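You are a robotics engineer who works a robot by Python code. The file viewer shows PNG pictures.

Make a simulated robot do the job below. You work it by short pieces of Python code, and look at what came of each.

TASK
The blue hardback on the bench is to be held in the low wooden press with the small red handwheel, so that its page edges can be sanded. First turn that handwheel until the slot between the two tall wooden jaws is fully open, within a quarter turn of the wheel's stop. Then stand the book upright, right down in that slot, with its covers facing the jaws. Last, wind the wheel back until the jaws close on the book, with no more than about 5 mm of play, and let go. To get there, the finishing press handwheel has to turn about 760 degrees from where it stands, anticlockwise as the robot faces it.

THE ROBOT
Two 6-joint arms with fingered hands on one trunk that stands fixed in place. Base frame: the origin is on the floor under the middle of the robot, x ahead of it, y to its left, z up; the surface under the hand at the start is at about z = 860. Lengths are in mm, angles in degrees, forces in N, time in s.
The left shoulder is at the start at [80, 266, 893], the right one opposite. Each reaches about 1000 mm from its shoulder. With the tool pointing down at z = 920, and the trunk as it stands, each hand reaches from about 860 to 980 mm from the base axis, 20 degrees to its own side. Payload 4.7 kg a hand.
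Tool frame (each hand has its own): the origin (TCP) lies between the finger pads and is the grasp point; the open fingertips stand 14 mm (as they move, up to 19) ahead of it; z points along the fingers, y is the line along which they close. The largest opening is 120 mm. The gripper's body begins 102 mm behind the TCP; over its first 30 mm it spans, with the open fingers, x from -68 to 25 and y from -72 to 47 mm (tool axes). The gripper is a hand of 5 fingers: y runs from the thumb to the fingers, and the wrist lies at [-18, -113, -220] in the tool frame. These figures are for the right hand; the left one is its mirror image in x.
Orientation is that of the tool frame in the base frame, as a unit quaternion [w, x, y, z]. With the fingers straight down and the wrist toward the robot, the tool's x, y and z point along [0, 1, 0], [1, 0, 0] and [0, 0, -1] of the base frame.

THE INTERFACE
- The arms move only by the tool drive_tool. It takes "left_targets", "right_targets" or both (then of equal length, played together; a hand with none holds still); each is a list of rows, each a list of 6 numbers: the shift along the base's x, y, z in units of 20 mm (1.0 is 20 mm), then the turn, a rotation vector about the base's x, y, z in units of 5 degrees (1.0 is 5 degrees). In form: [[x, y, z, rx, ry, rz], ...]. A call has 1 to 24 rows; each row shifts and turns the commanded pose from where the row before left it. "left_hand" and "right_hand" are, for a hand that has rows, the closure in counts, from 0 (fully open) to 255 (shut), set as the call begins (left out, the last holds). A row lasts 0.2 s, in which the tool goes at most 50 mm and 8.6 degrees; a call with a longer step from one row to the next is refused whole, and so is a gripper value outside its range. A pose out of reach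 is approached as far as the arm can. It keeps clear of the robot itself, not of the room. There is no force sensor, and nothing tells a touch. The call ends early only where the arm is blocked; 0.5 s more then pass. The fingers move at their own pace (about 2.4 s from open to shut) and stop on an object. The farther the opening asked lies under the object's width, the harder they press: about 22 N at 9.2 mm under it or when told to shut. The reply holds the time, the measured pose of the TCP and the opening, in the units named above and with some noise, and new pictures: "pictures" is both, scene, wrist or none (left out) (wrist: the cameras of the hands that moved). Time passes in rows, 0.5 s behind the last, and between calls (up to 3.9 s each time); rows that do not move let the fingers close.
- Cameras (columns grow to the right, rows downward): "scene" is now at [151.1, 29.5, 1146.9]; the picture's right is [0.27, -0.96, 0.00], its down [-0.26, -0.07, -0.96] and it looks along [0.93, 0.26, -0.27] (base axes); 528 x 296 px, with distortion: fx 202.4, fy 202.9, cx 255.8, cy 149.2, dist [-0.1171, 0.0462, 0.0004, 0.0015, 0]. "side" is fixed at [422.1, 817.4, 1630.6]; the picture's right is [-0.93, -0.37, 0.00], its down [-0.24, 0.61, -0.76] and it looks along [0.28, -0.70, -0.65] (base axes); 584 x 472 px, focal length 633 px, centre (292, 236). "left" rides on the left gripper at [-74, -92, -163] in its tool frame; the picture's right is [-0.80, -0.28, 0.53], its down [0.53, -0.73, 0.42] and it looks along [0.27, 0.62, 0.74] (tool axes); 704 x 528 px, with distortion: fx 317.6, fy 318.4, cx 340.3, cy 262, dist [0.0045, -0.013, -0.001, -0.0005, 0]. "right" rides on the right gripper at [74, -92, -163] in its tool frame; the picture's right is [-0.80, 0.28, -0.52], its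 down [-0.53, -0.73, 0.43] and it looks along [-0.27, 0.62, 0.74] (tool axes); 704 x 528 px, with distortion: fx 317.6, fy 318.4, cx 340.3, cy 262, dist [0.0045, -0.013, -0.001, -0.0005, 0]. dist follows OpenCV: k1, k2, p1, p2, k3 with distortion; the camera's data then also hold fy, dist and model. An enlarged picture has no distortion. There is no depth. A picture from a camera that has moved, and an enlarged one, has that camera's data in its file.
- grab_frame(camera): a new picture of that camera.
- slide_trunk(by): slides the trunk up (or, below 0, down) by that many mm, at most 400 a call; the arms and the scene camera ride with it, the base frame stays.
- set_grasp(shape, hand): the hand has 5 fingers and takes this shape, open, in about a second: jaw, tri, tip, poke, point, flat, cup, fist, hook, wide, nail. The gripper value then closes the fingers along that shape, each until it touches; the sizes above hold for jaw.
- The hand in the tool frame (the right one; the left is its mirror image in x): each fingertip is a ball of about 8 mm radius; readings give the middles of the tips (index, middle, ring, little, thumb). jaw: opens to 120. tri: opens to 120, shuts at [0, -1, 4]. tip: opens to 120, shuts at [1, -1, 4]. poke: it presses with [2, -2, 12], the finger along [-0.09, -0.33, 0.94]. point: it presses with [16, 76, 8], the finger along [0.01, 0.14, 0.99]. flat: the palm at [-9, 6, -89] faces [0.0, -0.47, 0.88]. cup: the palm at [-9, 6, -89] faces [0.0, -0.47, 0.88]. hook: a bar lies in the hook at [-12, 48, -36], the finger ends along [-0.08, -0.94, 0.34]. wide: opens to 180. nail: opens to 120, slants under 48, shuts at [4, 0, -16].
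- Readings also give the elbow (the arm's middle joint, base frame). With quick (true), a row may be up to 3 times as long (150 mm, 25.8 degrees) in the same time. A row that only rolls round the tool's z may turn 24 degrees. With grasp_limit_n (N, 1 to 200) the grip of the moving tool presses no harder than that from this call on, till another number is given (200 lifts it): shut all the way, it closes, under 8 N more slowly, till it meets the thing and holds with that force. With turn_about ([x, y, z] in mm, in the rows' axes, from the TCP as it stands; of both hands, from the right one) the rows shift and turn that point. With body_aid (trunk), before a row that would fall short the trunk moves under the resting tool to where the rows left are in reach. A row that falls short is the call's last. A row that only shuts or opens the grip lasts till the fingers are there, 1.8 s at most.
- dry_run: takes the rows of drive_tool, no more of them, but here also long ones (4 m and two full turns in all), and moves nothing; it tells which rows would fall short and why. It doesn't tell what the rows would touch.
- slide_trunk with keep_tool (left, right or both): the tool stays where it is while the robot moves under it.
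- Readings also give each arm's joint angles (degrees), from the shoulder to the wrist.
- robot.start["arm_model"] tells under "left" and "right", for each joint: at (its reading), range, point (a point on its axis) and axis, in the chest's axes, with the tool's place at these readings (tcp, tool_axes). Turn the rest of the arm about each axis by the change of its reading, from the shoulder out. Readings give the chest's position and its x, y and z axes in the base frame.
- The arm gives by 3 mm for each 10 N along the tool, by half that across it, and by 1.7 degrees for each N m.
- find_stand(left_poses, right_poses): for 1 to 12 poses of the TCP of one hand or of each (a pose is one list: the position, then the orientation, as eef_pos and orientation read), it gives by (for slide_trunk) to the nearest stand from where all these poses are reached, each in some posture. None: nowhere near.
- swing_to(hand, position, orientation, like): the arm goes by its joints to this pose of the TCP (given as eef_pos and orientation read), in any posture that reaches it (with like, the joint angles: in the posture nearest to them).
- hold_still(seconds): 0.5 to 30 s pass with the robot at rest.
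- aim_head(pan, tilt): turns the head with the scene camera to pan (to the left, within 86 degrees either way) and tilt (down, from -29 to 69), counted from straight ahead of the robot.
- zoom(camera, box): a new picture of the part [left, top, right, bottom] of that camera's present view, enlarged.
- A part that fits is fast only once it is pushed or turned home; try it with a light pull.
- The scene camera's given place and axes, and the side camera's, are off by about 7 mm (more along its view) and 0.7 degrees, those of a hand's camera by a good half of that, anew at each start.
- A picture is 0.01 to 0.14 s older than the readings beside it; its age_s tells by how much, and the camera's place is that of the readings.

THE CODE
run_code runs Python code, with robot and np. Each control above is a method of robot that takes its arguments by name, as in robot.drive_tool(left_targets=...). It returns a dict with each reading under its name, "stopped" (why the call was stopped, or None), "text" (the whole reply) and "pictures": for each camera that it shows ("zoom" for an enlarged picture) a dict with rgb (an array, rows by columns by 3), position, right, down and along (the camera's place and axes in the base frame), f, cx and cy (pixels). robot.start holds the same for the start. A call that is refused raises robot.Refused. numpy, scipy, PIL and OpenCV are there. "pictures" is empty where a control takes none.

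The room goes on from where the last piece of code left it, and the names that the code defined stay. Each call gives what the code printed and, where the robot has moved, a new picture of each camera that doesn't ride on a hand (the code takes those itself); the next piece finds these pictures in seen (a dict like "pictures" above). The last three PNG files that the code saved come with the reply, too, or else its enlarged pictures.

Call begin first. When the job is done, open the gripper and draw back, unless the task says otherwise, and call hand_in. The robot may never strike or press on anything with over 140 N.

Request:
begin()

```text
The code runs in /workdir/runs/start0.
clock: 0.0
left_eef_pos: [415.7, 427.0, 1081.4]
left_orientation: [0.001, 0.708, 0.707, -0.001]
left_finger_gap: 119.6
left_shape: jaw
left_fingertips: [[-7.3, 69.4, 4.1], [12.2, 68.3, 4.1], [33.4, 69.4, 0.5], [50.9, 67.7, -20.8], [0.9, -68.7, 3.5]]
left_joint angles: [27.6, 142.0, 0.0, 108.7, 134.6, -65.8, 21.4]
left_elbow: [-2.5, 531.0, 1216.5]
right_eef_pos: [709.2, -21.6, 1212.4]
right_orientation: [0.001, 0.708, 0.707, 0.0]
right_finger_gap: 119.6
right_shape: jaw
right_fingertips: [[6.9, 67.7, 3.4], [-12.4, 67.5, 5.3], [-33.2, 69.4, -0.8], [-51.0, 67.1, -22.3], [0.3, -69.2, 3.6]]
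right_joint angles: [126.2, 13.1, 0.0, 26.3, 14.6, -112.4, 20.5]
right_elbow: [412.4, -143.9, 1180.4]
trunk travel left (down, up): [-367.0, 573.0]
chest position: [2.2, 2.3, 889.7]
chest axes: [[1.0, -0.0004, -0.0032], [0.0004, 1.0, -0.0019], [0.0032, 0.0019, 1.0]]
head pan, tilt: [15.7, 15.4]
at 0 s; pictures: scene, side
```

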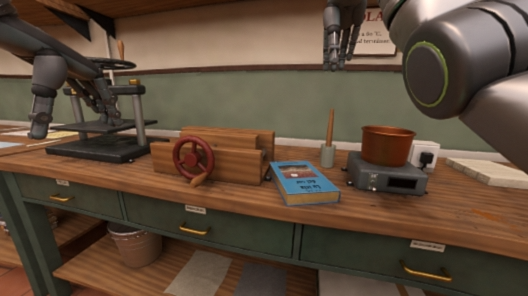

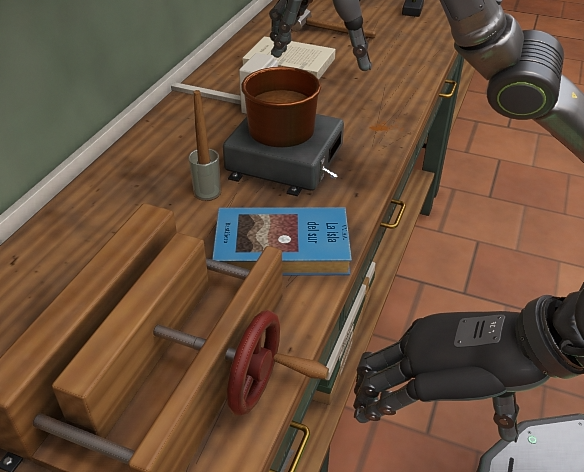

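```python
import json
print(robot.start.keys())
print(robot.start['arm_model'])
for k,v in robot.start['pictures'].items():
    print(k,{a:b for a,b in v.items() if a!='rgb'})
from PIL import Image
r=robot.zoom(camera='scene',box=[130,100,360,230]); Image.fromarray(r['pictures']['zoom']['rgb']).save('z1.png'); print({a:b for a,b in r['pictures']['zoom'].items() if a!='rgb'}, r['pictures']['zoom']['rgb'].shape)
r2=robot.zoom(camera='side',box=[0,180,380,472]); Image.fromarray(r2['pictures']['zoom']['rgb']).save('z2.png'); print({a:b for a,b in r2['pictures']['zoom'].items() if a!='rgb'})
r3=robot.grab_frame(camera='left'); Image.fromarray(r3['pictures']['left']['rgb']).save('z3.png'); print(r3['text'])
```

```text
dict_keys(['stopped', 'text', 'clock', 'left_eef_pos', 'left_orientation', 'left_finger_gap', 'left_shape', 'left_fingertips', 'left_joint angles', 'left_elbow', 'right_eef_pos', 'right_orientation', 'right_finger_gap', 'right_shape', 'right_fingertips', 'right_joint angles', 'right_elbow', 'trunk travel left (down, up)', 'chest position', 'chest axes', 'head pan, tilt', 'pictures', 'arm_model'])
{'left': {'at': [27.57, 141.97, 0.0, 108.69, 134.57, -65.84, 21.37], 'range': [[-66.0, 170.0], [-23.0, 147.0], [0.0, 0.0], [2.0, 144.0], [-164.0, 164.0], [-115.0, 115.0], [-172.0, 172.0]], 'point': [[67.1, 189.5, 0.9], [77.5, 264.4, 3.5], [43.4, 345.5, 96.5], [-7.6, 530.5, 328.0], [89.8, 513.7, 374.5], [294.6, 439.8, 416.4], [327.9, 439.9, 372.6]], 'axis': [[0.001, -0.9548, -0.2974], [0.885, -0.1376, 0.4447], [0.0, 0.0, 0.0], [0.3818, 0.7611, -0.5243], [-0.9237, 0.3334, -0.1887], [-0.2902, -0.9305, -0.2236], [-0.6063, -0.002, 0.7953]], 'slides': [False, False, False, False, False, False, False], 'tcp': [409.2, 422.5, 196.6], 'tool_axes': [[0.0005, 1.0, 0.0029], [1.0, -0.0005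, 0.0056], [0.0056, 0.0029, -1.0]]}, 'right': {'at': [126.19, 13.05, 0.0, 26.28, 14.58, -112.41, 20.54], 'range': [[-66.0, 170.0], [-23.0, 147.0], [0.0, 0.0], [2.0, 144.0], [-164.0, 164.0], [-115.0, 115.0], [-172.0, 172.0]], 'point': [[67.1, -193.0, 0.2], [85.1, -258.1, 34.0], [187.9, -227.1, 103.8], [408.8, -147.2, 291.4], [485.3, -117.0, 363.3], [586.8, -45.6, 547.1], [620.1, -45.5, 503.3]], 'axis': [[-0.0009, -0.9559, 0.2937], [0.5929, -0.237, -0.7696], [0.0, 0.0, 0.0], [0.0571, -0.9409, 0.3338], [0.4577, 0.3218, 0.8288], [0.2786, -0.9372, 0.2101], [0.606, 0.0019, -0.7954]], 'slides': [False, False, False, False, False, False, False], 'tcp': [701.4, -27.2, 327.4], 'tool_axes': [[0.0005, 1.0, 0.0027], [1.0, -0.0005, 0.0053], [0.0053, 0.0027, -1.0]]}}
scene {'position': array([ 151.1,   29.5, 1146.9]), 'right': array([ 0.27  , -0.9629,  0.001 ]), 'down': array([-0.2587, -0.0735, -0.9631]), 'along': array([ 0.9275,  0.2598, -0.269 ]), 'f': 202.4, 'cx': 255.8, 'cy': 149.2, 'fy': 202.9, 'dist': array([-0.1171,  0.0462,  0.0004,  0.0015,  0.    ]), 'model': 'radial', 'age_s': 0.045}
right {'position': array([ 617.6,   51.1, 1376.1]), 'right': array([ 0.279 , -0.8031,  0.5265]), 'down': array([-0.7338, -0.5319, -0.4226]), 'along': array([ 0.6194, -0.2685, -0.7377]), 'f': 317.6, 'cx': 340.3, 'cy': 262.0, 'fy': 318.4, 'dist': array([ 0.0045, -0.013 , -0.001 , -0.0005,  0.    ]), 'model': 'radial', 'age_s': 0.024}
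left {'position': array([ 325. ,  352.8, 1245. ]), 'right': array([-0.2824, -0.8036, -0.5239]), 'down': array([-0.7322,  0.5334, -0.4235]), 'along': array([ 0.6198,  0.264 , -0.739 ]), 'f': 317.6, 'cx': 340.3, 'cy': 262.0, 'fy': 318.4, 'dist': array([ 0.0045, -0.013 , -0.001 , -0.0005,  0.    ]), 'model': 'radial', 'age_s': 0.045}
side {'position': array([ 422.1,  817.4, 1630.6]), 'right': array([-0.9285, -0.3713,  0.    ]), 'down': array([-0.2425,  0.6065, -0.7572]), 'along': array([ 0.2812, -0.7031, -0.6532]), 'f': 633.1, 'cx': 292.0, 'cy': 236.0, 'age_s': 0.035}
{'position': array([ 151.1,   29.5, 1146.9]), 'right': array([ 0.27  , -0.9629,  0.001 ]), 'down': array([-0.2587, -0.0735, -0.9631]), 'along': array([ 0.9275,  0.2598, -0.269 ]), 'f': 437.6, 'cx': 290.8, 'cy': 111.6, 'age_s': 0.045} (296, 528, 3)
{'position': array([ 422.1,  817.4, 1630.6]), 'right': array([-0.9285, -0.3713,  0.    ]), 'down': array([-0.2425,  0.6065, -0.7572]), 'along': array([ 0.2812, -0.7031, -0.6532]), 'f': 972.9, 'cx': 448.8, 'cy': 109.3, 'age_s': 0.035}
taken
at 0 s; pictures: z1.png, z2.png, z3.png
```

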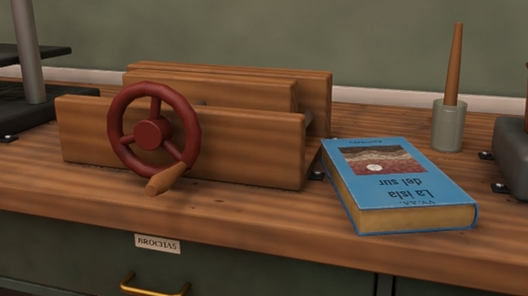

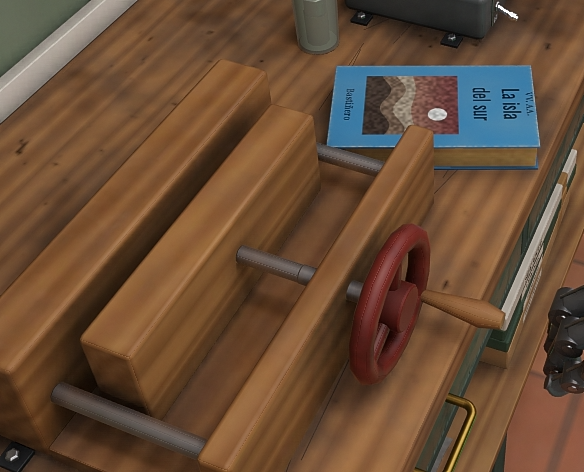

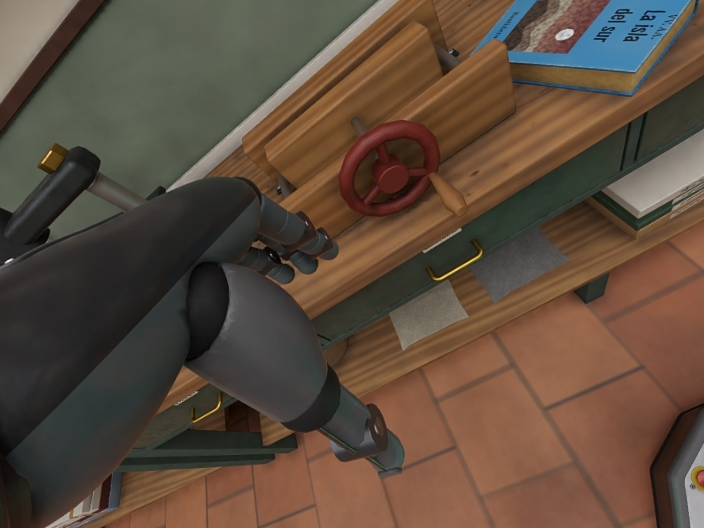

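```python
import cv2, numpy as np
from scipy.spatial.transform import Rotation as Rot
from PIL import Image, ImageDraw
np.set_printoptions(precision=1, suppress=True, linewidth=150)
def ray(c,uv):
    uv=np.array(uv,float)
    if 'dist' in c and c.get('dist') is not None:
        K=np.array([[c['f'],0,c['cx']],[0,c.get('fy',c['f']),c['cy']],[0,0,1]])
        p=cv2.undistortPointsIter(uv.reshape(1,1,2),K,np.array(c['dist'],float),None,None,(cv2.TERM_CRITERIA_COUNT|cv2.TERM_CRITERIA_EPS,100,1e-9)).ravel()
    else:
        p=np.array([(uv[0]-c['cx'])/c['f'],(uv[1]-c['cy'])/c.get('fy',c['f'])])
    d=p[0]*np.array(c['right'])+p[1]*np.array(c['down'])+np.array(c['along'])
    return np.array(c['position'],float), d/np.linalg.norm(d)
def proj(c,P):
    P=np.atleast_2d(np.array(P,float))-c['position']
    X=np.stack([P@c['right'],P@c['down'],P@c['along']],1)
    K=np.array([[c['f'],0,c['cx']],[0,c.get('fy',c['f']),c['cy']],[0,0,1]])
    d=np.array(c['dist'],float) if c.get('dist') is not None else np.zeros(5)
    return cv2.projectPoints(X,np.zeros(3),np.zeros(3),K,d)[0].reshape(-1,2)
def tri(*obs):
    A=np.zeros((3,3));b=np.zeros(3);R=[]
    for c,uv in obs:
        o,d=ray(c,uv);M=np.eye(3)-np.outer(d,d);A+=M;b+=M@o;R.append((o,M))
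    p=np.linalg.solve(A,b)
    return p,np.array([np.linalg.norm(M@(p-o)) for o,M in R])
def onz(c,uv,z):
    o,d=ray(c,uv);return o+d*(z-o[2])/d[2]
def onplane(c,uv,p0,n):
    o,d=ray(c,uv);return o+d*((np.array(p0)-o)@n)/(d@n)
def save(c,name,scale=1):
    im=Image.fromarray(c['rgb'])
    if scale!=1: im=im.resize((int(im.width*scale),int(im.height*scale)),Image.LANCZOS)
    im.save(name)
def zoom(cam,box,name=None,scale=1):
    c=robot.zoom(camera=cam,box=box)['pictures']['zoom']
    if name: save(c,name,scale)
    return c
def grab(cam,name=None,scale=1):
    c=robot.grab_frame(camera=cam)['pictures'][cam]
    if name: save(c,name,scale)
    return c
S0=r['pictures']['zoom'];D0=r2['pictures']['zoom'];L0=r3['pictures']['left']
Lz=zoom('left',[300,70,520,235],'z1.png')
Dz=zoom('side',[190,290,350,430],'z2.png')
R0=grab('right','z3.png')
for c in (Lz,Dz): print({a:b for a,b in c.items() if a!='rgb'})
```

```text
{'position': array([ 325. ,  352.8, 1245. ]), 'right': array([-0.3, -0.8, -0.5]), 'down': array([-0.7,  0.5, -0.4]), 'along': array([ 0.6,  0.3, -0.7]), 'f': 1010.3, 'cx': 129.2, 'cy': 610.0, 'age_s': 0.045}
{'position': array([ 422.1,  817.4, 1630.6]), 'right': array([-0.9, -0.4,  0. ]), 'down': array([-0.2,  0.6, -0.8]), 'along': array([ 0.3, -0.7, -0.7]), 'f': 2134.3, 'cx': 366.2, 'cy': -182.1, 'age_s': 0.035}
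at 0 s; pictures: z1.png, z2.png, z3.png
```

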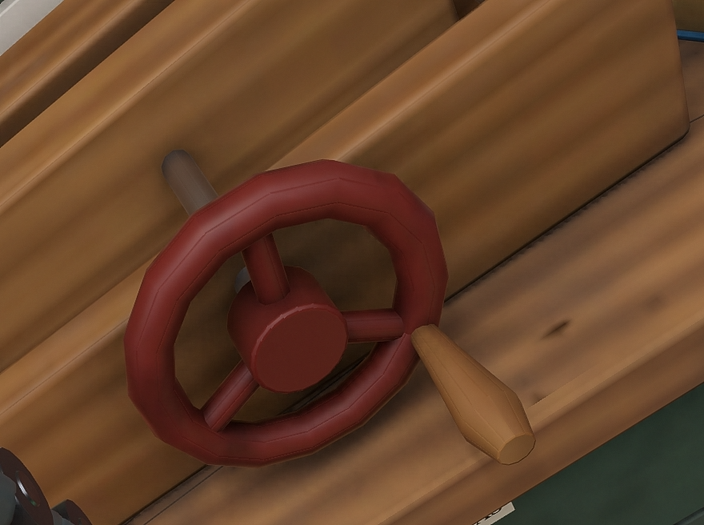

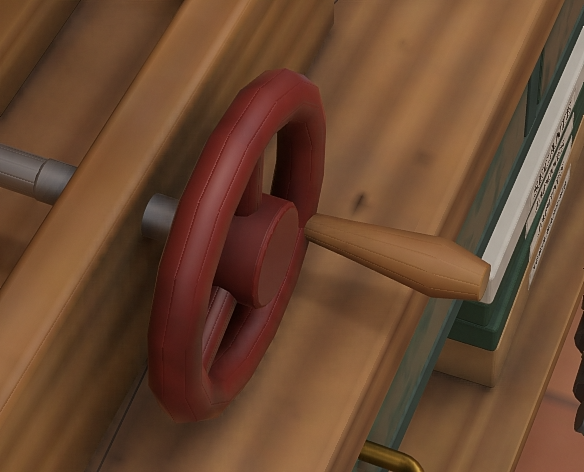

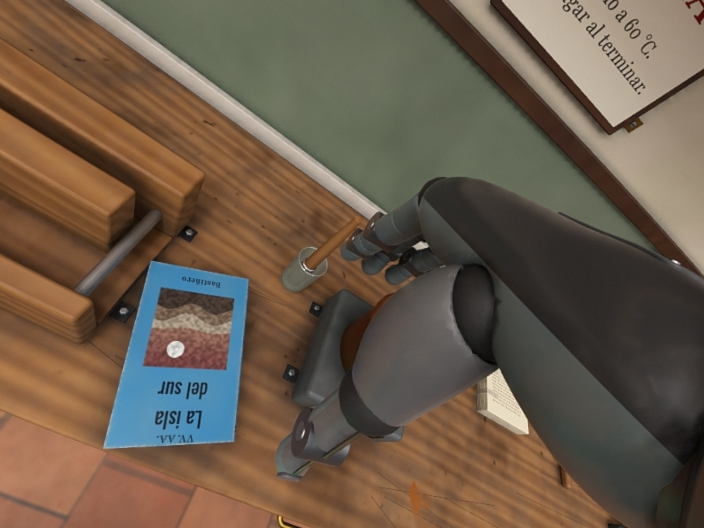

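```python
np.set_printoptions(precision=2, suppress=True, linewidth=150)
print('hub',tri((Lz,(299,347)),(Dz,(279,254)),(S0,(147,135))))
print('handle tip',tri((Lz,(516,448)),(Dz,(486,282)),(S0,(151,191))))
print('handle root',tri((Lz,(420,336)),(Dz,(309,227))))
# book top corners
print('book far-left',tri((R0,(151,261)),(D0,(328,146)),(S0,(321,140))))
print('book far-right',tri((R0,(248,279)),(D0,(335,66)),(S0,(404,136))))
print('book near-left',tri((R0,(104,447)),(D0,(540,146)),(S0,(360,209)),(L0,(642,72))))
print('book near-right',tri((R0,(235,442)),(D0,(532,66)),(S0,(477,203))))
print('book near-left bottom',tri((D0,(537,168)),(S0,(359,236)),(L0,(632,96))))
Sz=zoom('scene',[140,118,290,202],'z1.png',2)
Rz=zoom('right',[0,130,290,348],'z2.png',1.5)
Dz2=zoom('side',[120,190,370,392],'z3.png',2)
```

```text
hub (array([635.27, 354.46, 960.88]), array([7.8 , 9.98, 8.98]))
handle tip (array([565.21, 308.2 , 919.93]), array([ 6.02, 10.37,  8.51]))
handle root (array([653.32, 300.03, 906.54]), array([5.73, 5.73]))
book far-left (array([823.07, 154.26, 910.46]), array([ 9.65,  7.58, 11.58]))
book far-right (array([878.18,  26.06, 911.15]), array([9.44, 7.76, 8.74]))
book near-left (array([609.35,  64.15, 904.92]), array([ 6.04, 10.05, 11.07, 10.34]))
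book near-right (array([665.26, -64.98, 908.05]), array([ 7.45,  5.36, 10.08]))
book near-left bottom (array([609.25,  68.99, 873.46]), array([11.47,  6.69,  7.73]))
at 0 s; pictures: z1.png, z2.png, z3.png
```

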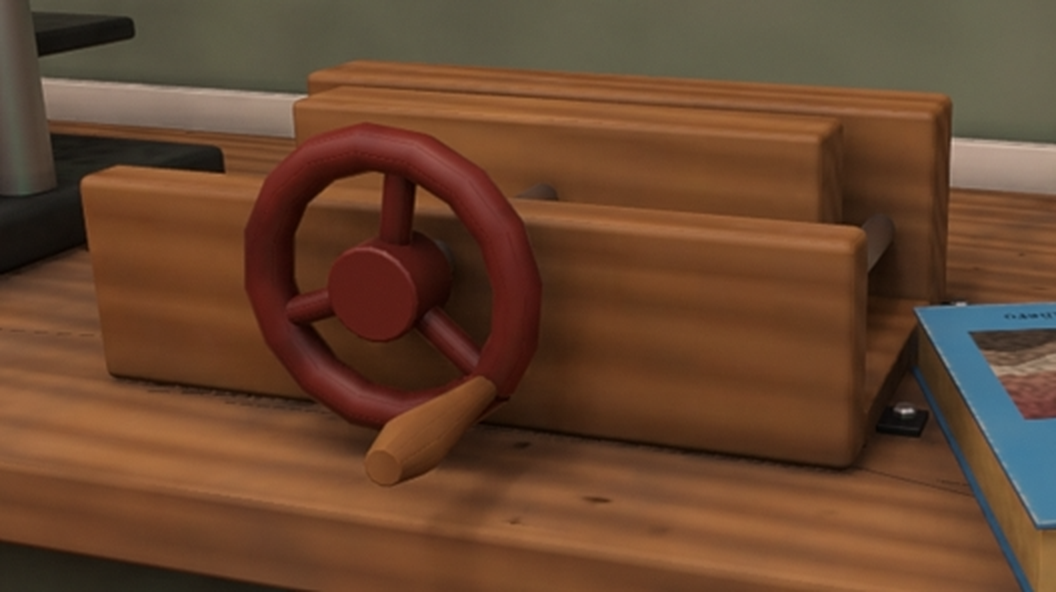

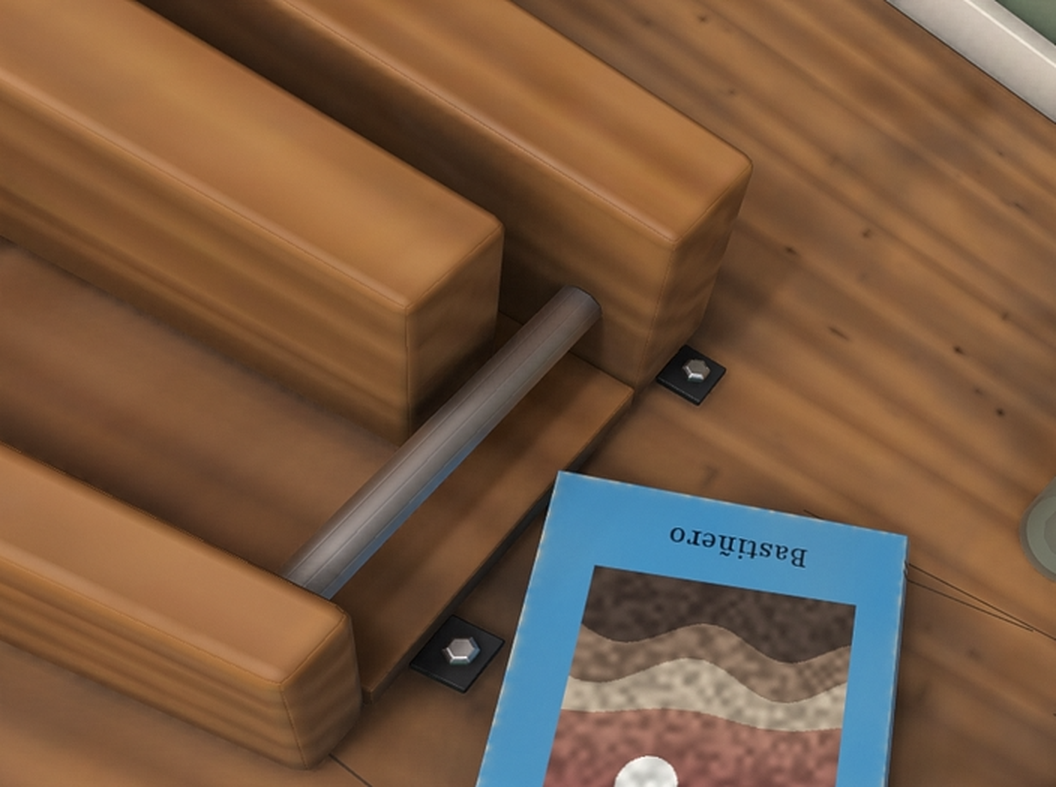

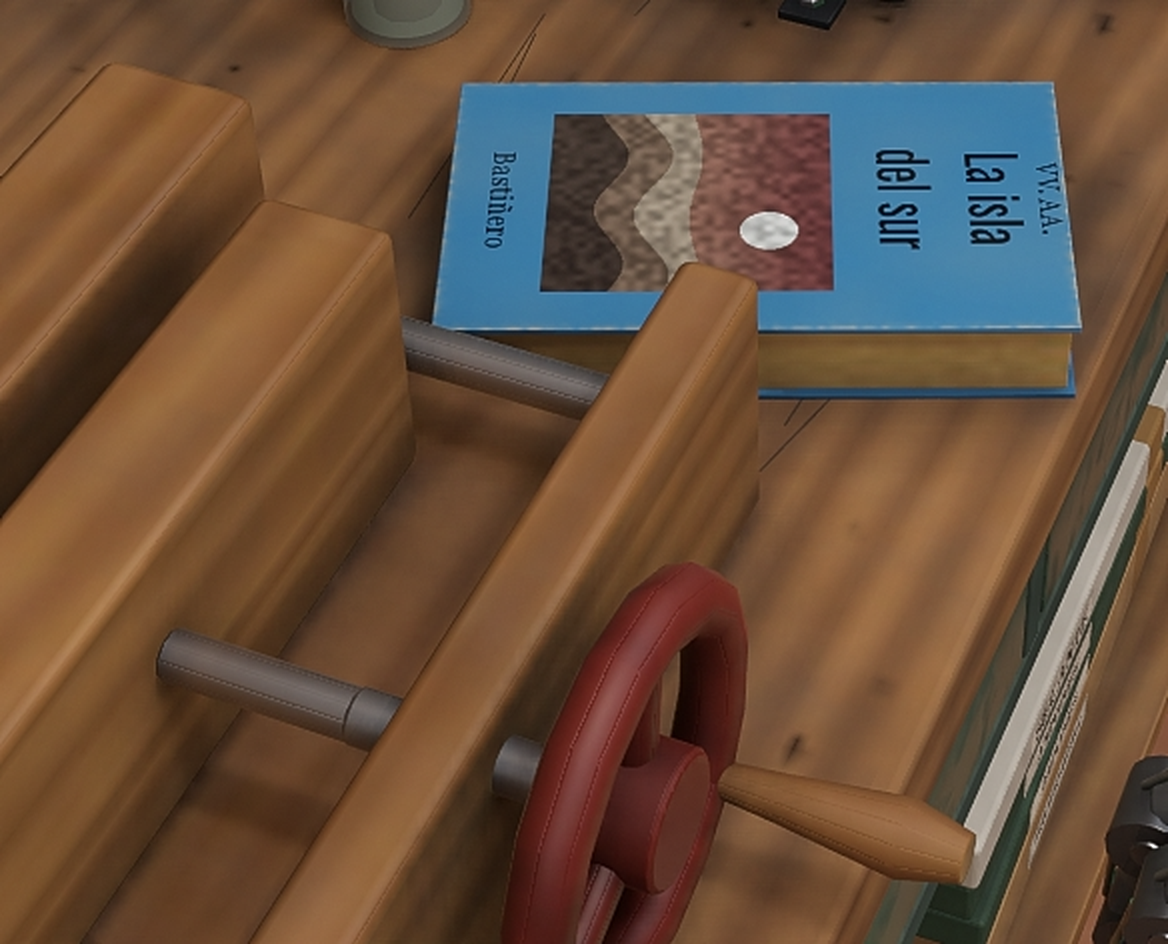

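```python
def q2R(q): return Rot.from_quat([q[1],q[2],q[3],q[0]])
def R2q(R):
    x,y,z,w=R.as_quat(); return [float(w),float(x),float(y),float(z)]
def frame(z,y):
    z=np.array(z,float);z/=np.linalg.norm(z);y=np.array(y,float);y-=z*(y@z);y/=np.linalg.norm(y)
    return Rot.from_matrix(np.stack([np.cross(y,z),y,z],1))
ST=dict(robot.start)
CMD={h:[np.array(ST[h+'_eef_pos'],float),q2R(ST[h+'_orientation'])] for h in('left','right')}
def upd(r):
    global ST
    ST={**ST,**{k:v for k,v in r.items() if k!='pictures'}}
    return r
def meas(h): return np.array(ST[h+'_eef_pos'],float),q2R(ST[h+'_orientation'])
def sync(h): CMD[h]=list(meas(h))
def rows_for(p0,R0,poses):
    rows=[]
    for p,R in poses:
        rows.append([float(v) for v in list((np.array(p)-p0)/20)+list(np.degrees((R*R0.inv()).as_rotvec())/5)]);p0=np.array(p,float);R0=R
    return rows
def interp(p0,R0,p,R,step=25,astep=6):
    p=np.array(p,float);rv=(R*R0.inv()).as_rotvec()
    n=max(1,int(np.ceil(max(np.linalg.norm(p-p0)/step,np.degrees(np.linalg.norm(rv))/astep))))
    return [(p0+(p-p0)*i/n,Rot.from_rotvec(rv*i/n)*R0) for i in range(1,n+1)]
def status(h):
    p,R=meas(h)
    print(h,'t',ST['clock'],'pos',p,'err',p-CMD[h][0],'rerr',np.degrees((R*CMD[h][1].inv()).as_rotvec()),'gap',ST[h+'_finger_gap'],'J',ST[h+'_joint angles'],'elb',ST[h+'_elbow'])
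def path(h,poses,hand=None,quiet=False,**kw):
    for i in range(0,len(poses),24):
        ch=poses[i:i+24]
        a={h+'_targets':rows_for(*CMD[h],ch)}
        if hand is not None: a[h+'_hand']=int(hand)
        r=upd(robot.drive_tool(**a,**kw))
        CMD[h]=[np.array(ch[-1][0],float),ch[-1][1]]
        if r['stopped']:
            print('STOPPED',r['stopped'],r['text']);status(h);sync(h);return False
    if not quiet: status(h)
    return True
def go(h,p=None,R=None,step=25,astep=6,**kw):
    p=CMD[h][0] if p is None else p; R=CMD[h][1] if R is None else R
    return path(h,interp(*CMD[h],p,R,step,astep),**kw)
def dry(h,poses):
    r=robot.dry_run(**{h+'_targets':rows_for(*CMD[h],poses)});print(r['text']);return r
for name,R in [('palmdown',frame([1,0,0],[0,0,1])),('handshake',frame([1,0,0],[0,1,0])),('inv',frame([1,0,0],[0,-1,0])),('inv45',frame([1,0,0],[0,-1,1])),('hs45',frame([1,0,0],[0,1,1])),('palmup',frame([1,0,0],[0,0,-1]))]:
    poses=[[590,354+62*np.cos(a),955+62*np.sin(a)]+R2q(R) for a in np.radians(np.arange(0,360,45))]
    poses=[[float(v) for v in p] for p in poses]
    print(name,'L',robot.find_stand(left_poses=poses)['text'])
    print(name,'R',robot.find_stand(right_poses=poses)['text'])
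```

```text
palmdown L by: 100.0
palmdown R by: None
handshake L by: None
handshake R by: None
inv L by: 100.0
inv R by: None
inv45 L by: 0.0
inv45 R by: None
hs45 L by: -300.0
hs45 R by: None
palmup L by: None
palmup R by: None
at 0 s; pictures: scene, side
```

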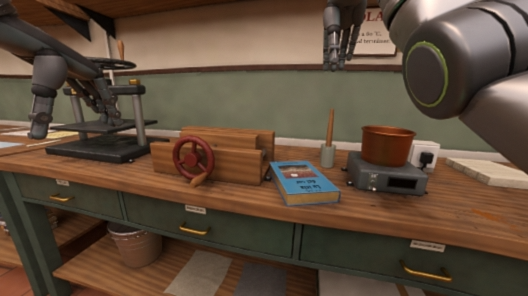

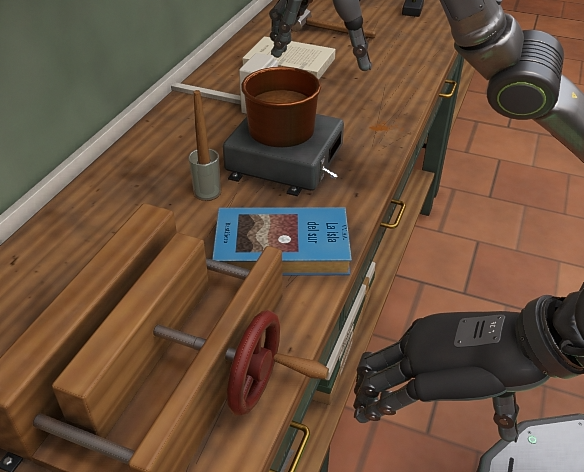

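```python
from scipy.optimize import least_squares
AM=robot.start['arm_model']
def fk(h,q,chest=None):
    m=AM[h]; R=Rot.identity(); t=np.zeros(3); pts=[]
    for i in range(7):
        ax=np.array(m['axis'][i]); p=np.array(m['point'][i])
        pts.append(R.apply(p)+t)
        if np.linalg.norm(ax)<0.5: continue
        Ri=Rot.from_rotvec(ax/np.linalg.norm(ax)*np.radians(q[i]-m['at'][i]))
        t=R.apply(p-Ri.apply(p))+t; R=R*Ri
    c=np.array(ST['chest position'] if chest is None else chest,float); C=Rot.from_matrix(np.array(ST['chest axes']).T)
    p=C.apply(R.apply(m['tcp'])+t)+c
    return p,C*R*Rot.from_matrix(np.array(m['tool_axes']).T),C.apply(np.array(pts))+c
IDX=[0,1,3,4,5,6]
def ik(h,p,R,q0,chest=None):
    rng=np.array(AM[h]['range'])[IDX]
    def f(x):
        q=np.zeros(7);q[IDX]=x;pp,RR,_=fk(h,q,chest)
        return np.r_[pp-p,200*(RR*R.inv()).as_rotvec()]
    s=least_squares(f,np.clip(np.array(q0,float)[IDX],rng[:,0]+.1,rng[:,1]-.1),bounds=(rng[:,0],rng[:,1]),max_nfev=60)
    q=np.zeros(7);q[IDX]=s.x
    return q,np.linalg.norm(s.fun),np.min(np.minimum(s.x-rng[:,0],rng[:,1]-s.x))
def ikall(h,p,R,chest=None,n=14):
    rg=np.random.default_rng(0);rng=np.array(AM[h]['range']);out=[]
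    for k in range(n):
        q0=ST[h+'_joint angles'] if k==0 else rg.uniform(rng[:,0],rng[:,1])
        q,e,m=ik(h,np.array(p,float),R,q0,chest)
        if e<1 and not any(np.abs(q-o[0]).max()<3 for o in out): out.append((q,m))
    return out
print(fk('left',ST['left_joint angles'])[0],fk('left',ST['left_joint angles'])[2])
import time;t0=time.time()
np.set_printoptions(precision=0, suppress=True, linewidth=150)
for name,R in [('palmdown',frame([1,0,0],[0,0,1])),('inv45',frame([1,0,0],[0,-1,1])),('inv',frame([1,0,0],[0,-1,0]))]:
  for dz in (0,150,300):
    ch=np.array(ST['chest position'])+[0,0,dz]
    for q,m in ikall('left',[590,354,955],R,ch,8):
        ms=[];qs=[];qq=q
        for a in np.radians(np.arange(0,360,45)):
            qq,e,mm=ik('left',np.array([590,354+62*np.cos(a),955+62*np.sin(a)]),R,qq,ch);ms.append(mm if e<1 else -e);qs.append(qq)
        print(name,dz,q,'minmargin %.0f'%min(ms),'span',np.ptp(qs,axis=0),'elbow',fk('left',q,ch)[2][3],'wrist',fk('left',q,ch)[2][5])
print(time.time()-t0)
np.set_printoptions(precision=1, suppress=True, linewidth=150)
```

```text
[ 412.16  424.71 1084.46] [[  69.38  191.77  890.03]
 [  79.83  266.67  892.45]
 [  46.    347.92  985.43]
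 [  -4.34  533.27 1216.79]
 [  93.19  516.49 1263.05]
 [ 298.07  442.56 1304.48]
 [ 331.27  442.55 1260.61]]
palmdown 0 [ 18.  45.   0. 143. -25. -45.  59.] minmargin -11 span [20. 37.  0.  6. 25. 20. 52.] elbow [225. 558. 614.] wrist [370. 372. 842.]
palmdown 0 [  18.   45.    0.  143.  155.   45. -121.] minmargin -11 span [20. 37.  0.  6. 25. 20. 52.] elbow [225. 558. 614.] wrist [370. 372. 842.]
palmdown 150 [  1.  27.   0. 132. -59. -19.  80.] minmargin 5 span [11. 30.  0. 13. 70. 20. 76.] elbow [112. 464. 662.] wrist [370. 372. 842.]
palmdown 150 [   1.   27.    0.  132.  121.   19. -100.] minmargin 5 span [11. 30.  0. 13. 70. 20. 76.] elbow [112. 464. 662.] wrist [370. 372. 842.]
palmdown 300 [  -7.   17.    0.  114. -152.  -21.  167.] minmargin -15 span [ 3. 21.  0. 17. 43. 18. 34.] elbow [ 48. 390. 780.] wrist [370. 372. 842.]
palmdown 300 [ -7.  17.   0. 114.  28.  21. -13.] minmargin 22 span [ 3. 21.  0. 18. 51. 19. 41.] elbow [ 48. 390. 780.] wrist [370. 372. 842.]
inv45 0 [ 13.  72.   0. 138. -18. -23.  45.] minmargin 1 span [27. 41.  0. 13. 78. 18. 98.] elbow [159. 670. 773.] wrist [370. 447. 887.]
inv45 0 [  13.   72.    0.  138.  162.   23. -135.] minmargin -37 span [19. 36.  0.  9. 51. 13. 73.] elbow [159. 670. 773.] wrist [370. 447. 887.]
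inv45 150 [  0.  49.   0. 131. -30.  -5.  34.] minmargin 0 span [ 13.  31.   0.  15. 275.  28. 290.] elbow [104. 592. 763.] wrist [370. 447. 887.]
inv45 150 [   0.   49.    0.  131.  150.    5. -147.] minmargin -23 span [ 10.  31.   0.  13. 317.  11. 306.] elbow [104. 592. 763.] wrist [370. 447. 887.]
inv45 300 [  -7.   32.    0.  116.  159.  -18. -172.] minmargin -28 span [ 4. 22.  0. 17. 43. 17. 37.] elbow [ 51. 496. 828.] wrist [370. 447. 887.]
inv45 300 [ -7.  32.   0. 116. -21.  18.   8.] minmargin 20 span [ 4. 22.  0. 18. 64. 20. 53.] elbow [ 51. 496. 828.] wrist [370. 447. 887.]
inv 0 [ 15.  92.   0. 134.  46. -15. -35.] minmargin -19 span [36. 37.  0. 12. 29. 54. 15.] elbow [136. 690. 918.] wrist [370. 467. 973.]
inv 150 [  4.  67.   0. 134.  56. -20. -71.] minmargin -56 span [ 17.  39.   0.  13. 115.  43.  97.] elbow [123. 660. 877.] wrist [370. 467. 973.]
inv 150 [   4.   67.    0.  134. -124.   20.  109.] minmargin 4 span [ 19.  36.   0.  13. 138.  41. 147.] elbow [122. 660. 877.] wrist [370. 467. 973.]
inv 300 [  -4.   45.    0.  124.   85.  -24. -125.] minmargin 13 span [ 8. 26.  0. 17. 56. 17. 53.] elbow [ 70. 569. 886.] wrist [370. 467. 973.]
inv 300 [ -4.  45.   0. 124. -95.  24.  55.] minmargin 13 span [ 8. 26.  0. 17. 56. 17. 53.] elbow [ 70. 569. 886.] wrist [370. 467. 973.]
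19.578842401504517
at 0 s; pictures: none, as the robot has not moved
```

```python
VIEWS={}
def keep(name,c,cam):
    c=dict(c);c['cam']=cam;VIEWS[name]=c;return c
for n,c,cam in [('S0',S0,'scene'),('D0',D0,'side'),('L0',L0,'left'),('Lz',Lz,'left'),('Dz',Dz,'side'),('R0',R0,'right'),('Sz',Sz,'scene'),('Rz',Rz,'right'),('Dz2',Dz2,'side')]: keep(n,c,cam)
r=upd(robot.slide_trunk(by=350,keep_tool='both'));print(r['text'])
r=upd(robot.aim_head(pan=22,tilt=42));save(r['pictures']['scene'],'z1.png',2)
```

```text
clock: 0.9
left_eef_pos: [415.3, 427.4, 1081.2]
left_orientation: [0.0, 0.707, 0.707, -0.001]
left_finger_gap: 119.6
left_shape: jaw
left_fingertips: [[-7.3, 69.4, 4.1], [12.2, 68.3, 4.1], [33.4, 69.4, 0.5], [50.9, 67.7, -20.8], [0.9, -68.7, 3.5]]
left_joint angles: [28.1, 140.8, 0.0, 110.0, 133.1, -65.8, 22.7]
left_elbow: [-2.7, 540.5, 1218.9]
right_eef_pos: [709.5, -21.6, 1212.1]
right_orientation: [0.002, 0.708, 0.707, 0.0]
right_finger_gap: 119.8
right_shape: jaw
right_fingertips: [[6.9, 67.7, 3.4], [-12.4, 67.5, 5.3], [-33.2, 69.4, -0.8], [-51.0, 67.1, -22.3], [0.3, -69.2, 3.6]]
right_joint angles: [123.7, 12.8, 0.0, 31.3, 14.5, -114.8, 21.3]
right_elbow: [424.9, -146.6, 1173.7]
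right hand out of reach, approached as far as the arm can: row 1
trunk travel left (down, up): [-375.0, 565.0]
chest position: [4.0, 1.5, 897.3]
chest axes: [[1.0, 0.0, -0.0033], [0.0, 1.0, -0.0019], [0.0033, 0.0019, 1.0]]
head pan, tilt: [15.7, 15.4]
at 2 s; pictures: scene, side, z1.png
```

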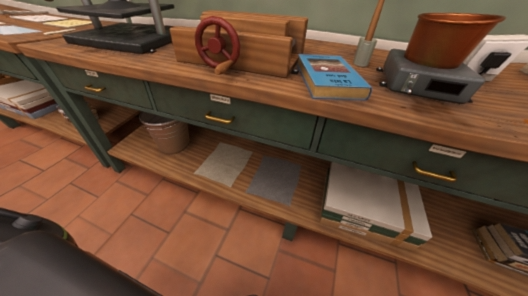

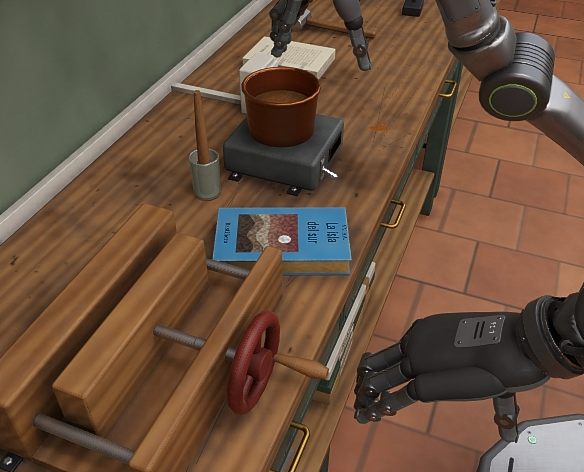

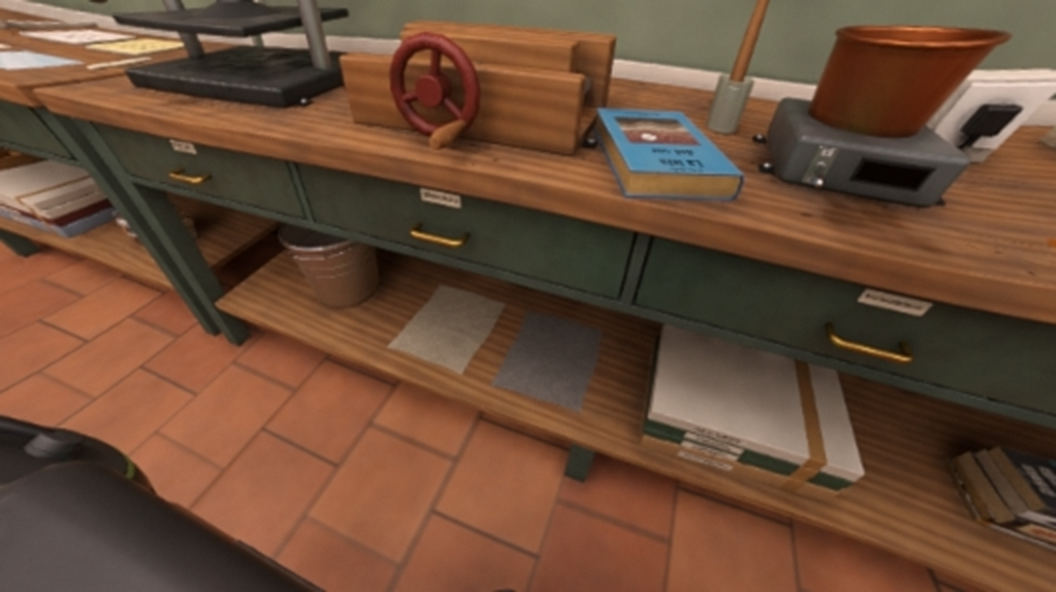

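```python
sync('left');sync('right')
def pitchR(down,yaw=0,roll=0):
    # tool z pointing 'down' degrees below the horizontal, heading yaw; fingers on top/far side
    return Rot.from_euler('z',yaw,degrees=True)*Rot.from_euler('y',down,degrees=True)*Rot.from_euler('x',roll,degrees=True)*frame([1,0,0],[0,0,1])
ps=interp(*CMD['right'],[620,-120,1150],pitchR(60))
dry('right',ps)
path('right',ps)
r=upd(robot.slide_trunk(by=340,keep_tool='both'));print(r['text'])
r=upd(robot.aim_head(pan=22,tilt=45));save(r['pictures']['scene'],'z1.png',2)
keep('R1',grab('right','z2.png'),'right');
```

```text
right hand would fall short: row 1, 2, 3, 4, 5, 6 (row 1: joint 5 at its end (1 is at the shoulder); short by 23.0 mm and 5.0 degrees; the last pose is in reach with the trunk moved by -300.0 mm; with body_aid the robot looks for a place from which the rows are in reach)
right fingertips at the last pose, as now bent (base frame): [[679.0, -115.0, 1181.0], [679.0, -135.0, 1180.0], [678.0, -155.0, 1185.0], [665.0, -173.0, 1203.0], [560.0, -122.0, 1114.0]]
right t 3.6 pos [ 708.   -23.2 1212.5] err [88.  96.8 62.5] rerr [ 0.  29.5 -0.1] gap 119.8 J [122.8, 12.9, 0.0, 33.8, 14.7, -116.0, 21.7] elb [427.6, -151.1, 1169.1]
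clock: 4.1
left_eef_pos: [415.2, 427.5, 1081.3]
left_orientation: [0.0, 0.708, 0.707, -0.001]
left_finger_gap: 119.6
left_shape: jaw
left_fingertips: [[-7.3, 69.4, 4.1], [12.2, 68.3, 4.1], [33.4, 69.4, 0.5], [50.9, 67.7, -20.8], [0.9, -68.7, 3.5]]
left_joint angles: [28.2, 140.7, 0.0, 110.0, 133.1, -65.9, 22.8]
left_elbow: [-1.4, 539.4, 1218.6]
right_eef_pos: [708.5, -23.3, 1212.5]
right_orientation: [0.002, 0.708, 0.706, 0.002]
right_finger_gap: 119.8
right_shape: jaw
right_fingertips: [[6.9, 67.7, 3.4], [-12.4, 67.5, 5.3], [-33.2, 69.4, -0.8], [-51.0, 67.1, -22.3], [0.3, -69.2, 3.6]]
right_joint angles: [123.0, 12.9, 0.0, 33.4, 14.6, -115.8, 21.6]
right_elbow: [430.1, -151.8, 1167.3]
right hand out of reach, approached as far as the arm can: row 1
trunk travel left (down, up): [-375.0, 565.0]
chest position: [3.9, 1.5, 897.3]
chest axes: [[1.0, 0.0, -0.0032], [0.0, 1.0, -0.0019], [0.0032, 0.0019, 1.0]]
head pan, tilt: [22.1, 41.9]
at 5 s; pictures: scene, side, z1.png, z2.png
```

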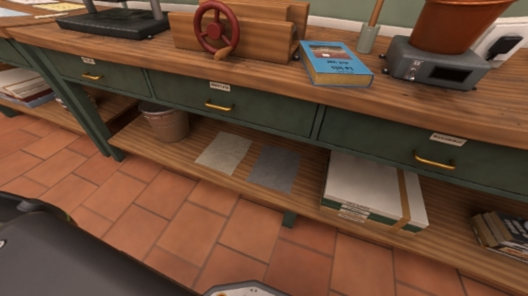

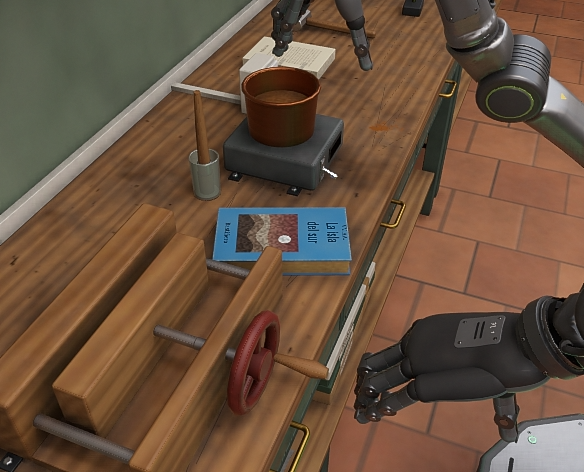

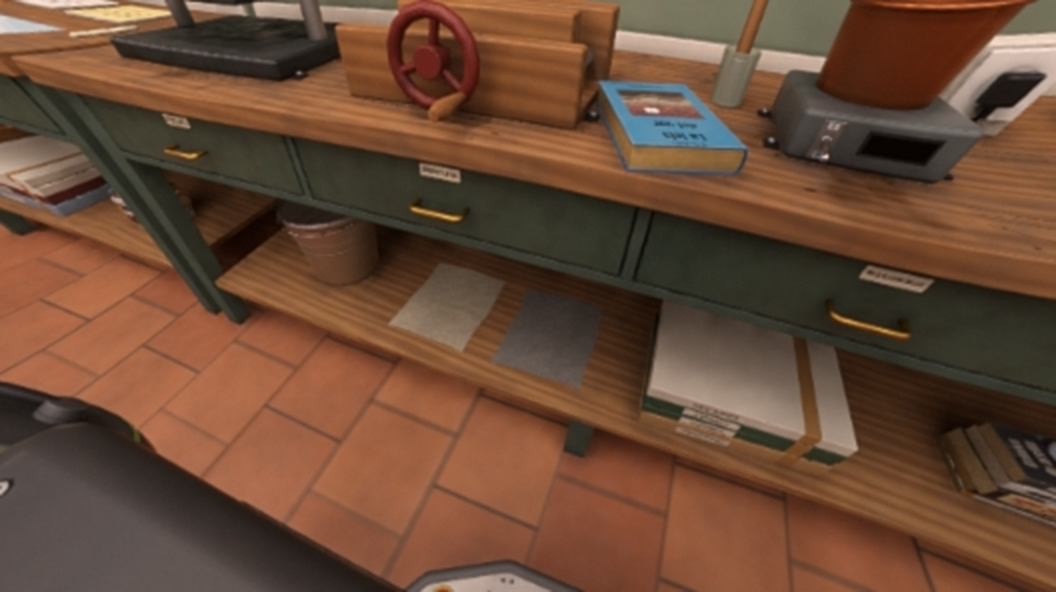

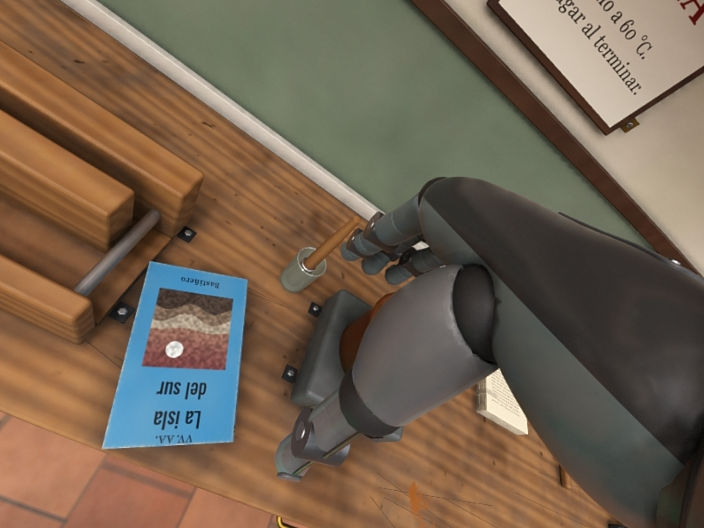

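```python
sync('left');sync('right')
def path(h,poses,hand=None,quiet=False,check=True,**kw):
    for i in range(0,len(poses),24):
        ch=poses[i:i+24]
        a={h+'_targets':rows_for(*CMD[h],ch)}
        if check:
            t=robot.dry_run(**a)['text']
            if 'would fall short' in t: raise RuntimeError('DRY: '+t)
        if hand is not None: a[h+'_hand']=int(hand)
        r=upd(robot.drive_tool(**a,**kw))
        CMD[h]=[np.array(ch[-1][0],float),ch[-1][1]]
        if r['stopped'] or 'out of reach' in r['text']:
            print('STOPPED',r['stopped'],r['text']);status(h);sync(h);raise RuntimeError('stopped')
    if not quiet: status(h)
    return True
def simpath(h,poses,dz=0,q0=None,every=1):
    q=ST[h+'_joint angles'] if q0 is None else q0;ch=np.array(ST['chest position'])+[0,0,dz]
    for i,(p,R) in enumerate(poses):
        q,e,m=ik(h,np.array(p,float),R,q,ch)
        if i%every==0 or i==len(poses)-1: print(i,np.round(p),np.round(q),'e %.0f m %.0f'%(e,m),'elb',np.round(fk(h,q,ch)[2][3]))
    return q
ps=interp(*CMD['right'],[740,-60,1200],pitchR(50))
ps+=interp(*ps[-1],[640,-140,1200],pitchR(35))
q=simpath('right',ps,every=2)
for dz in (100,200,340): simpath('right',ps[-1:],dz,q)
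dry('right',ps)
```

```text
0 [ 713.  -29. 1211.] [ 120.   12.    0.   40.   13. -115.   22.] e 6 m 0 elb [ 444. -153. 1147.]
2 [ 722.  -39. 1207.] [ 111.   12.    0.   61.    8. -115.   22.] e 9 m 0 elb [ 478. -167. 1088.]
4 [ 731.  -50. 1204.] [ 103.   11.    0.   77.    2. -114.   20.] e 0 m 1 elb [ 498. -175. 1034.]
6 [ 740.  -60. 1200.] [  97.    9.    0.   88.   -4. -108.   18.] e 0 m 7 elb [ 509. -180.  985.]
8 [ 707.  -87. 1200.] [  94.   11.    0.  100.   -4. -111.   17.] e 0 m 4 elb [ 515. -198.  965.]
10 [ 673. -113. 1200.] [  91.   13.    0.  110.   -3. -114.   16.] e 0 m 1 elb [ 518. -219.  951.]
12 [ 640. -140. 1200.] [  89.   16.    0.  119.   -2. -115.   16.] e 4 m 0 elb [ 521. -247.  939.]
0 [ 640. -140. 1200.] [  77.    9.    0.  130.   -9. -115.   11.] e 0 m 0 elb [ 512. -223.  934.]
0 [ 640. -140. 1200.] [  62.   -1.    0.  138.  -17. -106.    3.] e 0 m 6 elb [ 464. -186.  914.]
0 [ 640. -140. 1200.] [ 36. -15.   0. 141. -19. -81.  -8.] e 0 m 3 elb [ 323. -125.  915.]
right hand would fall short: row 1, 2, 3, 4, 5, 6, 7, 8, 9, 10, 11, 12, 13 (row 1: joint 5 at its end (1 is at the shoulder); short by 6.0 mm and 5.0 degrees; the last pose is in reach with the trunk moved by -100.0 mm; with body_aid the robot looks for a place from which the rows are in reach)
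right fingertips at the last pose, as now bent (base frame): [[681.0, -134.0, 1254.0], [682.0, -154.0, 1253.0], [678.0, -174.0, 1257.0], [659.0, -192.0, 1268.0], [601.0, -141.0, 1142.0]]
at 5 s; pictures: scene, side
```

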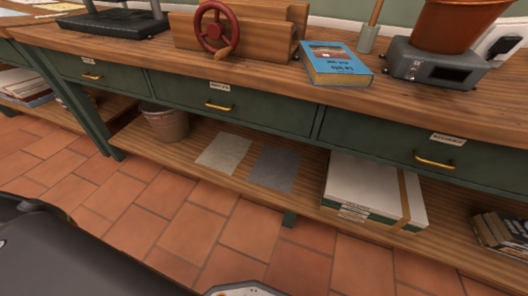

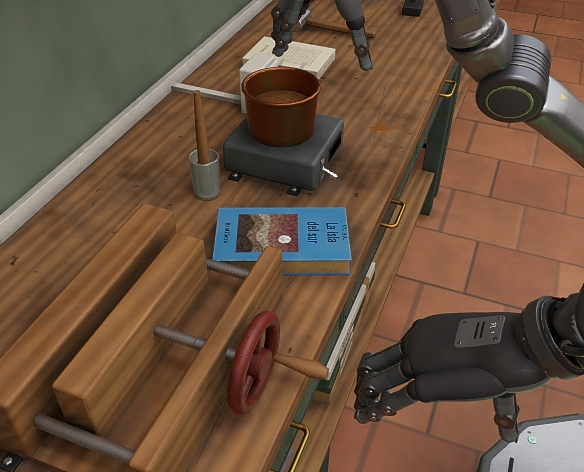

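```python
r=upd(robot.aim_head(pan=0,tilt=-25));save(r['pictures']['scene'],'z1.png',2)
```

```text
at 7 s; pictures: scene, side, z1.png
```

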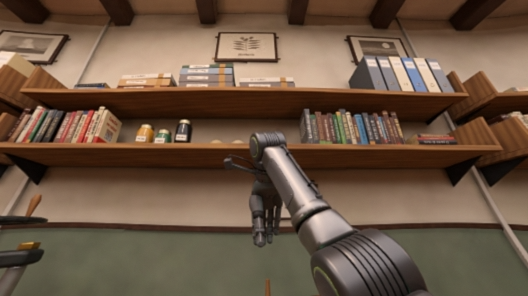

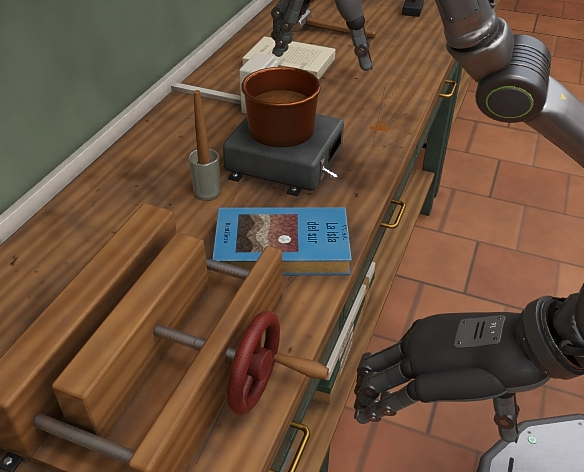

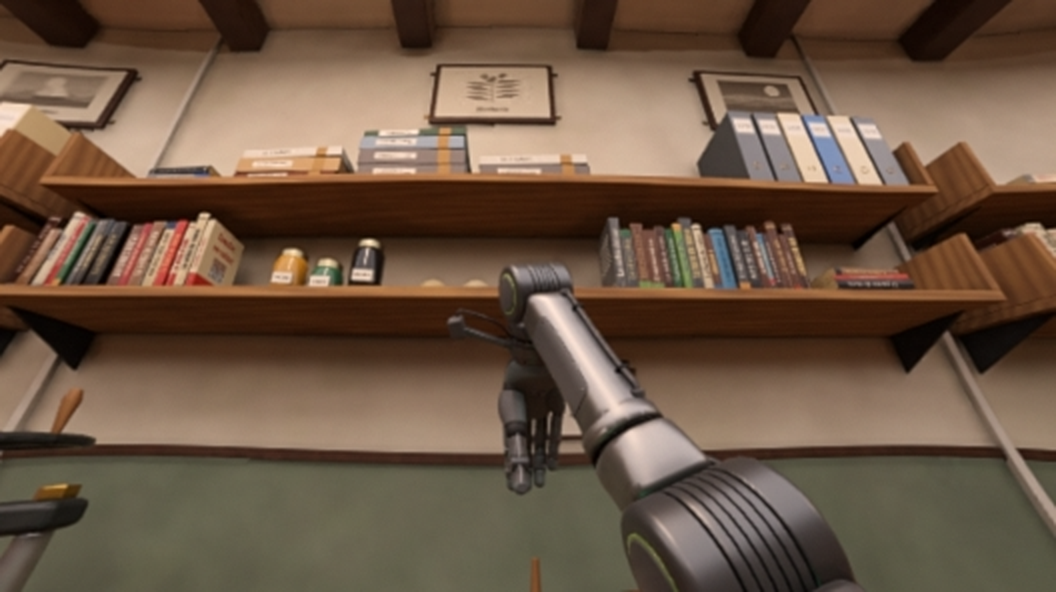

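```python
up=r['pictures']['scene']
w=onz(R0,(300,178),865);print('wall foot',w,onz(R0,(130,50),865))
b=onplane(up,(200,168),w,np.array([1,0,0]));f=onz(up,(200,148),b[2]);print('shelf back',b,'front',f)
assert f[0]>880
r=upd(robot.slide_trunk(by=340,keep_tool='left'));print(r['text'])
sync('right');sync('left')
r=upd(robot.aim_head(pan=20,tilt=42));save(r['pictures']['scene'],'z1.png',2)
keep('R1',grab('right','z2.png'),'right');
```

```text
wall foot [1190.9   31.5  865. ] [1204.   444.8  865. ]
shelf back [1190.9  315.4 1593.4] front [ 928.3  248.5 1593.4]
clock: 9.1
left_eef_pos: [415.4, 427.1, 1081.5]
left_orientation: [0.0, 0.708, 0.707, -0.001]
left_finger_gap: 119.6
left_shape: jaw
left_fingertips: [[-7.3, 69.4, 4.1], [12.2, 68.3, 4.1], [33.4, 69.4, 0.5], [50.9, 67.7, -20.8], [0.9, -68.7, 3.5]]
left_joint angles: [36.6, 122.2, 0.0, 124.1, 113.4, -72.9, 41.1]
left_elbow: [42.6, 624.6, 1214.4]
left hand out of reach, approached as far as the arm can: row 1
right_eef_pos: [707.4, -24.5, 1303.9]
right_orientation: [0.001, 0.707, 0.707, 0.0]
right_finger_gap: 119.8
right_shape: jaw
right_fingertips: [[6.9, 67.7, 3.4], [-12.4, 67.5, 5.3], [-33.2, 69.4, -0.8], [-51.0, 67.1, -22.3], [0.3, -69.2, 3.6]]
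right_joint angles: [123.6, 13.0, 0.0, 32.1, 14.7, -115.4, 21.3]
right_elbow: [424.3, -149.3, 1262.0]
trunk travel left (down, up): [-465.0, 475.0]
chest position: [4.4, 1.5, 986.1]
chest axes: [[1.0, 0.0, -0.0033], [0.0, 1.0, -0.0021], [0.0033, 0.0021, 1.0]]
head pan, tilt: [0.0, -25.0]
at 11 s; pictures: scene, side, z1.png, z2.png
```

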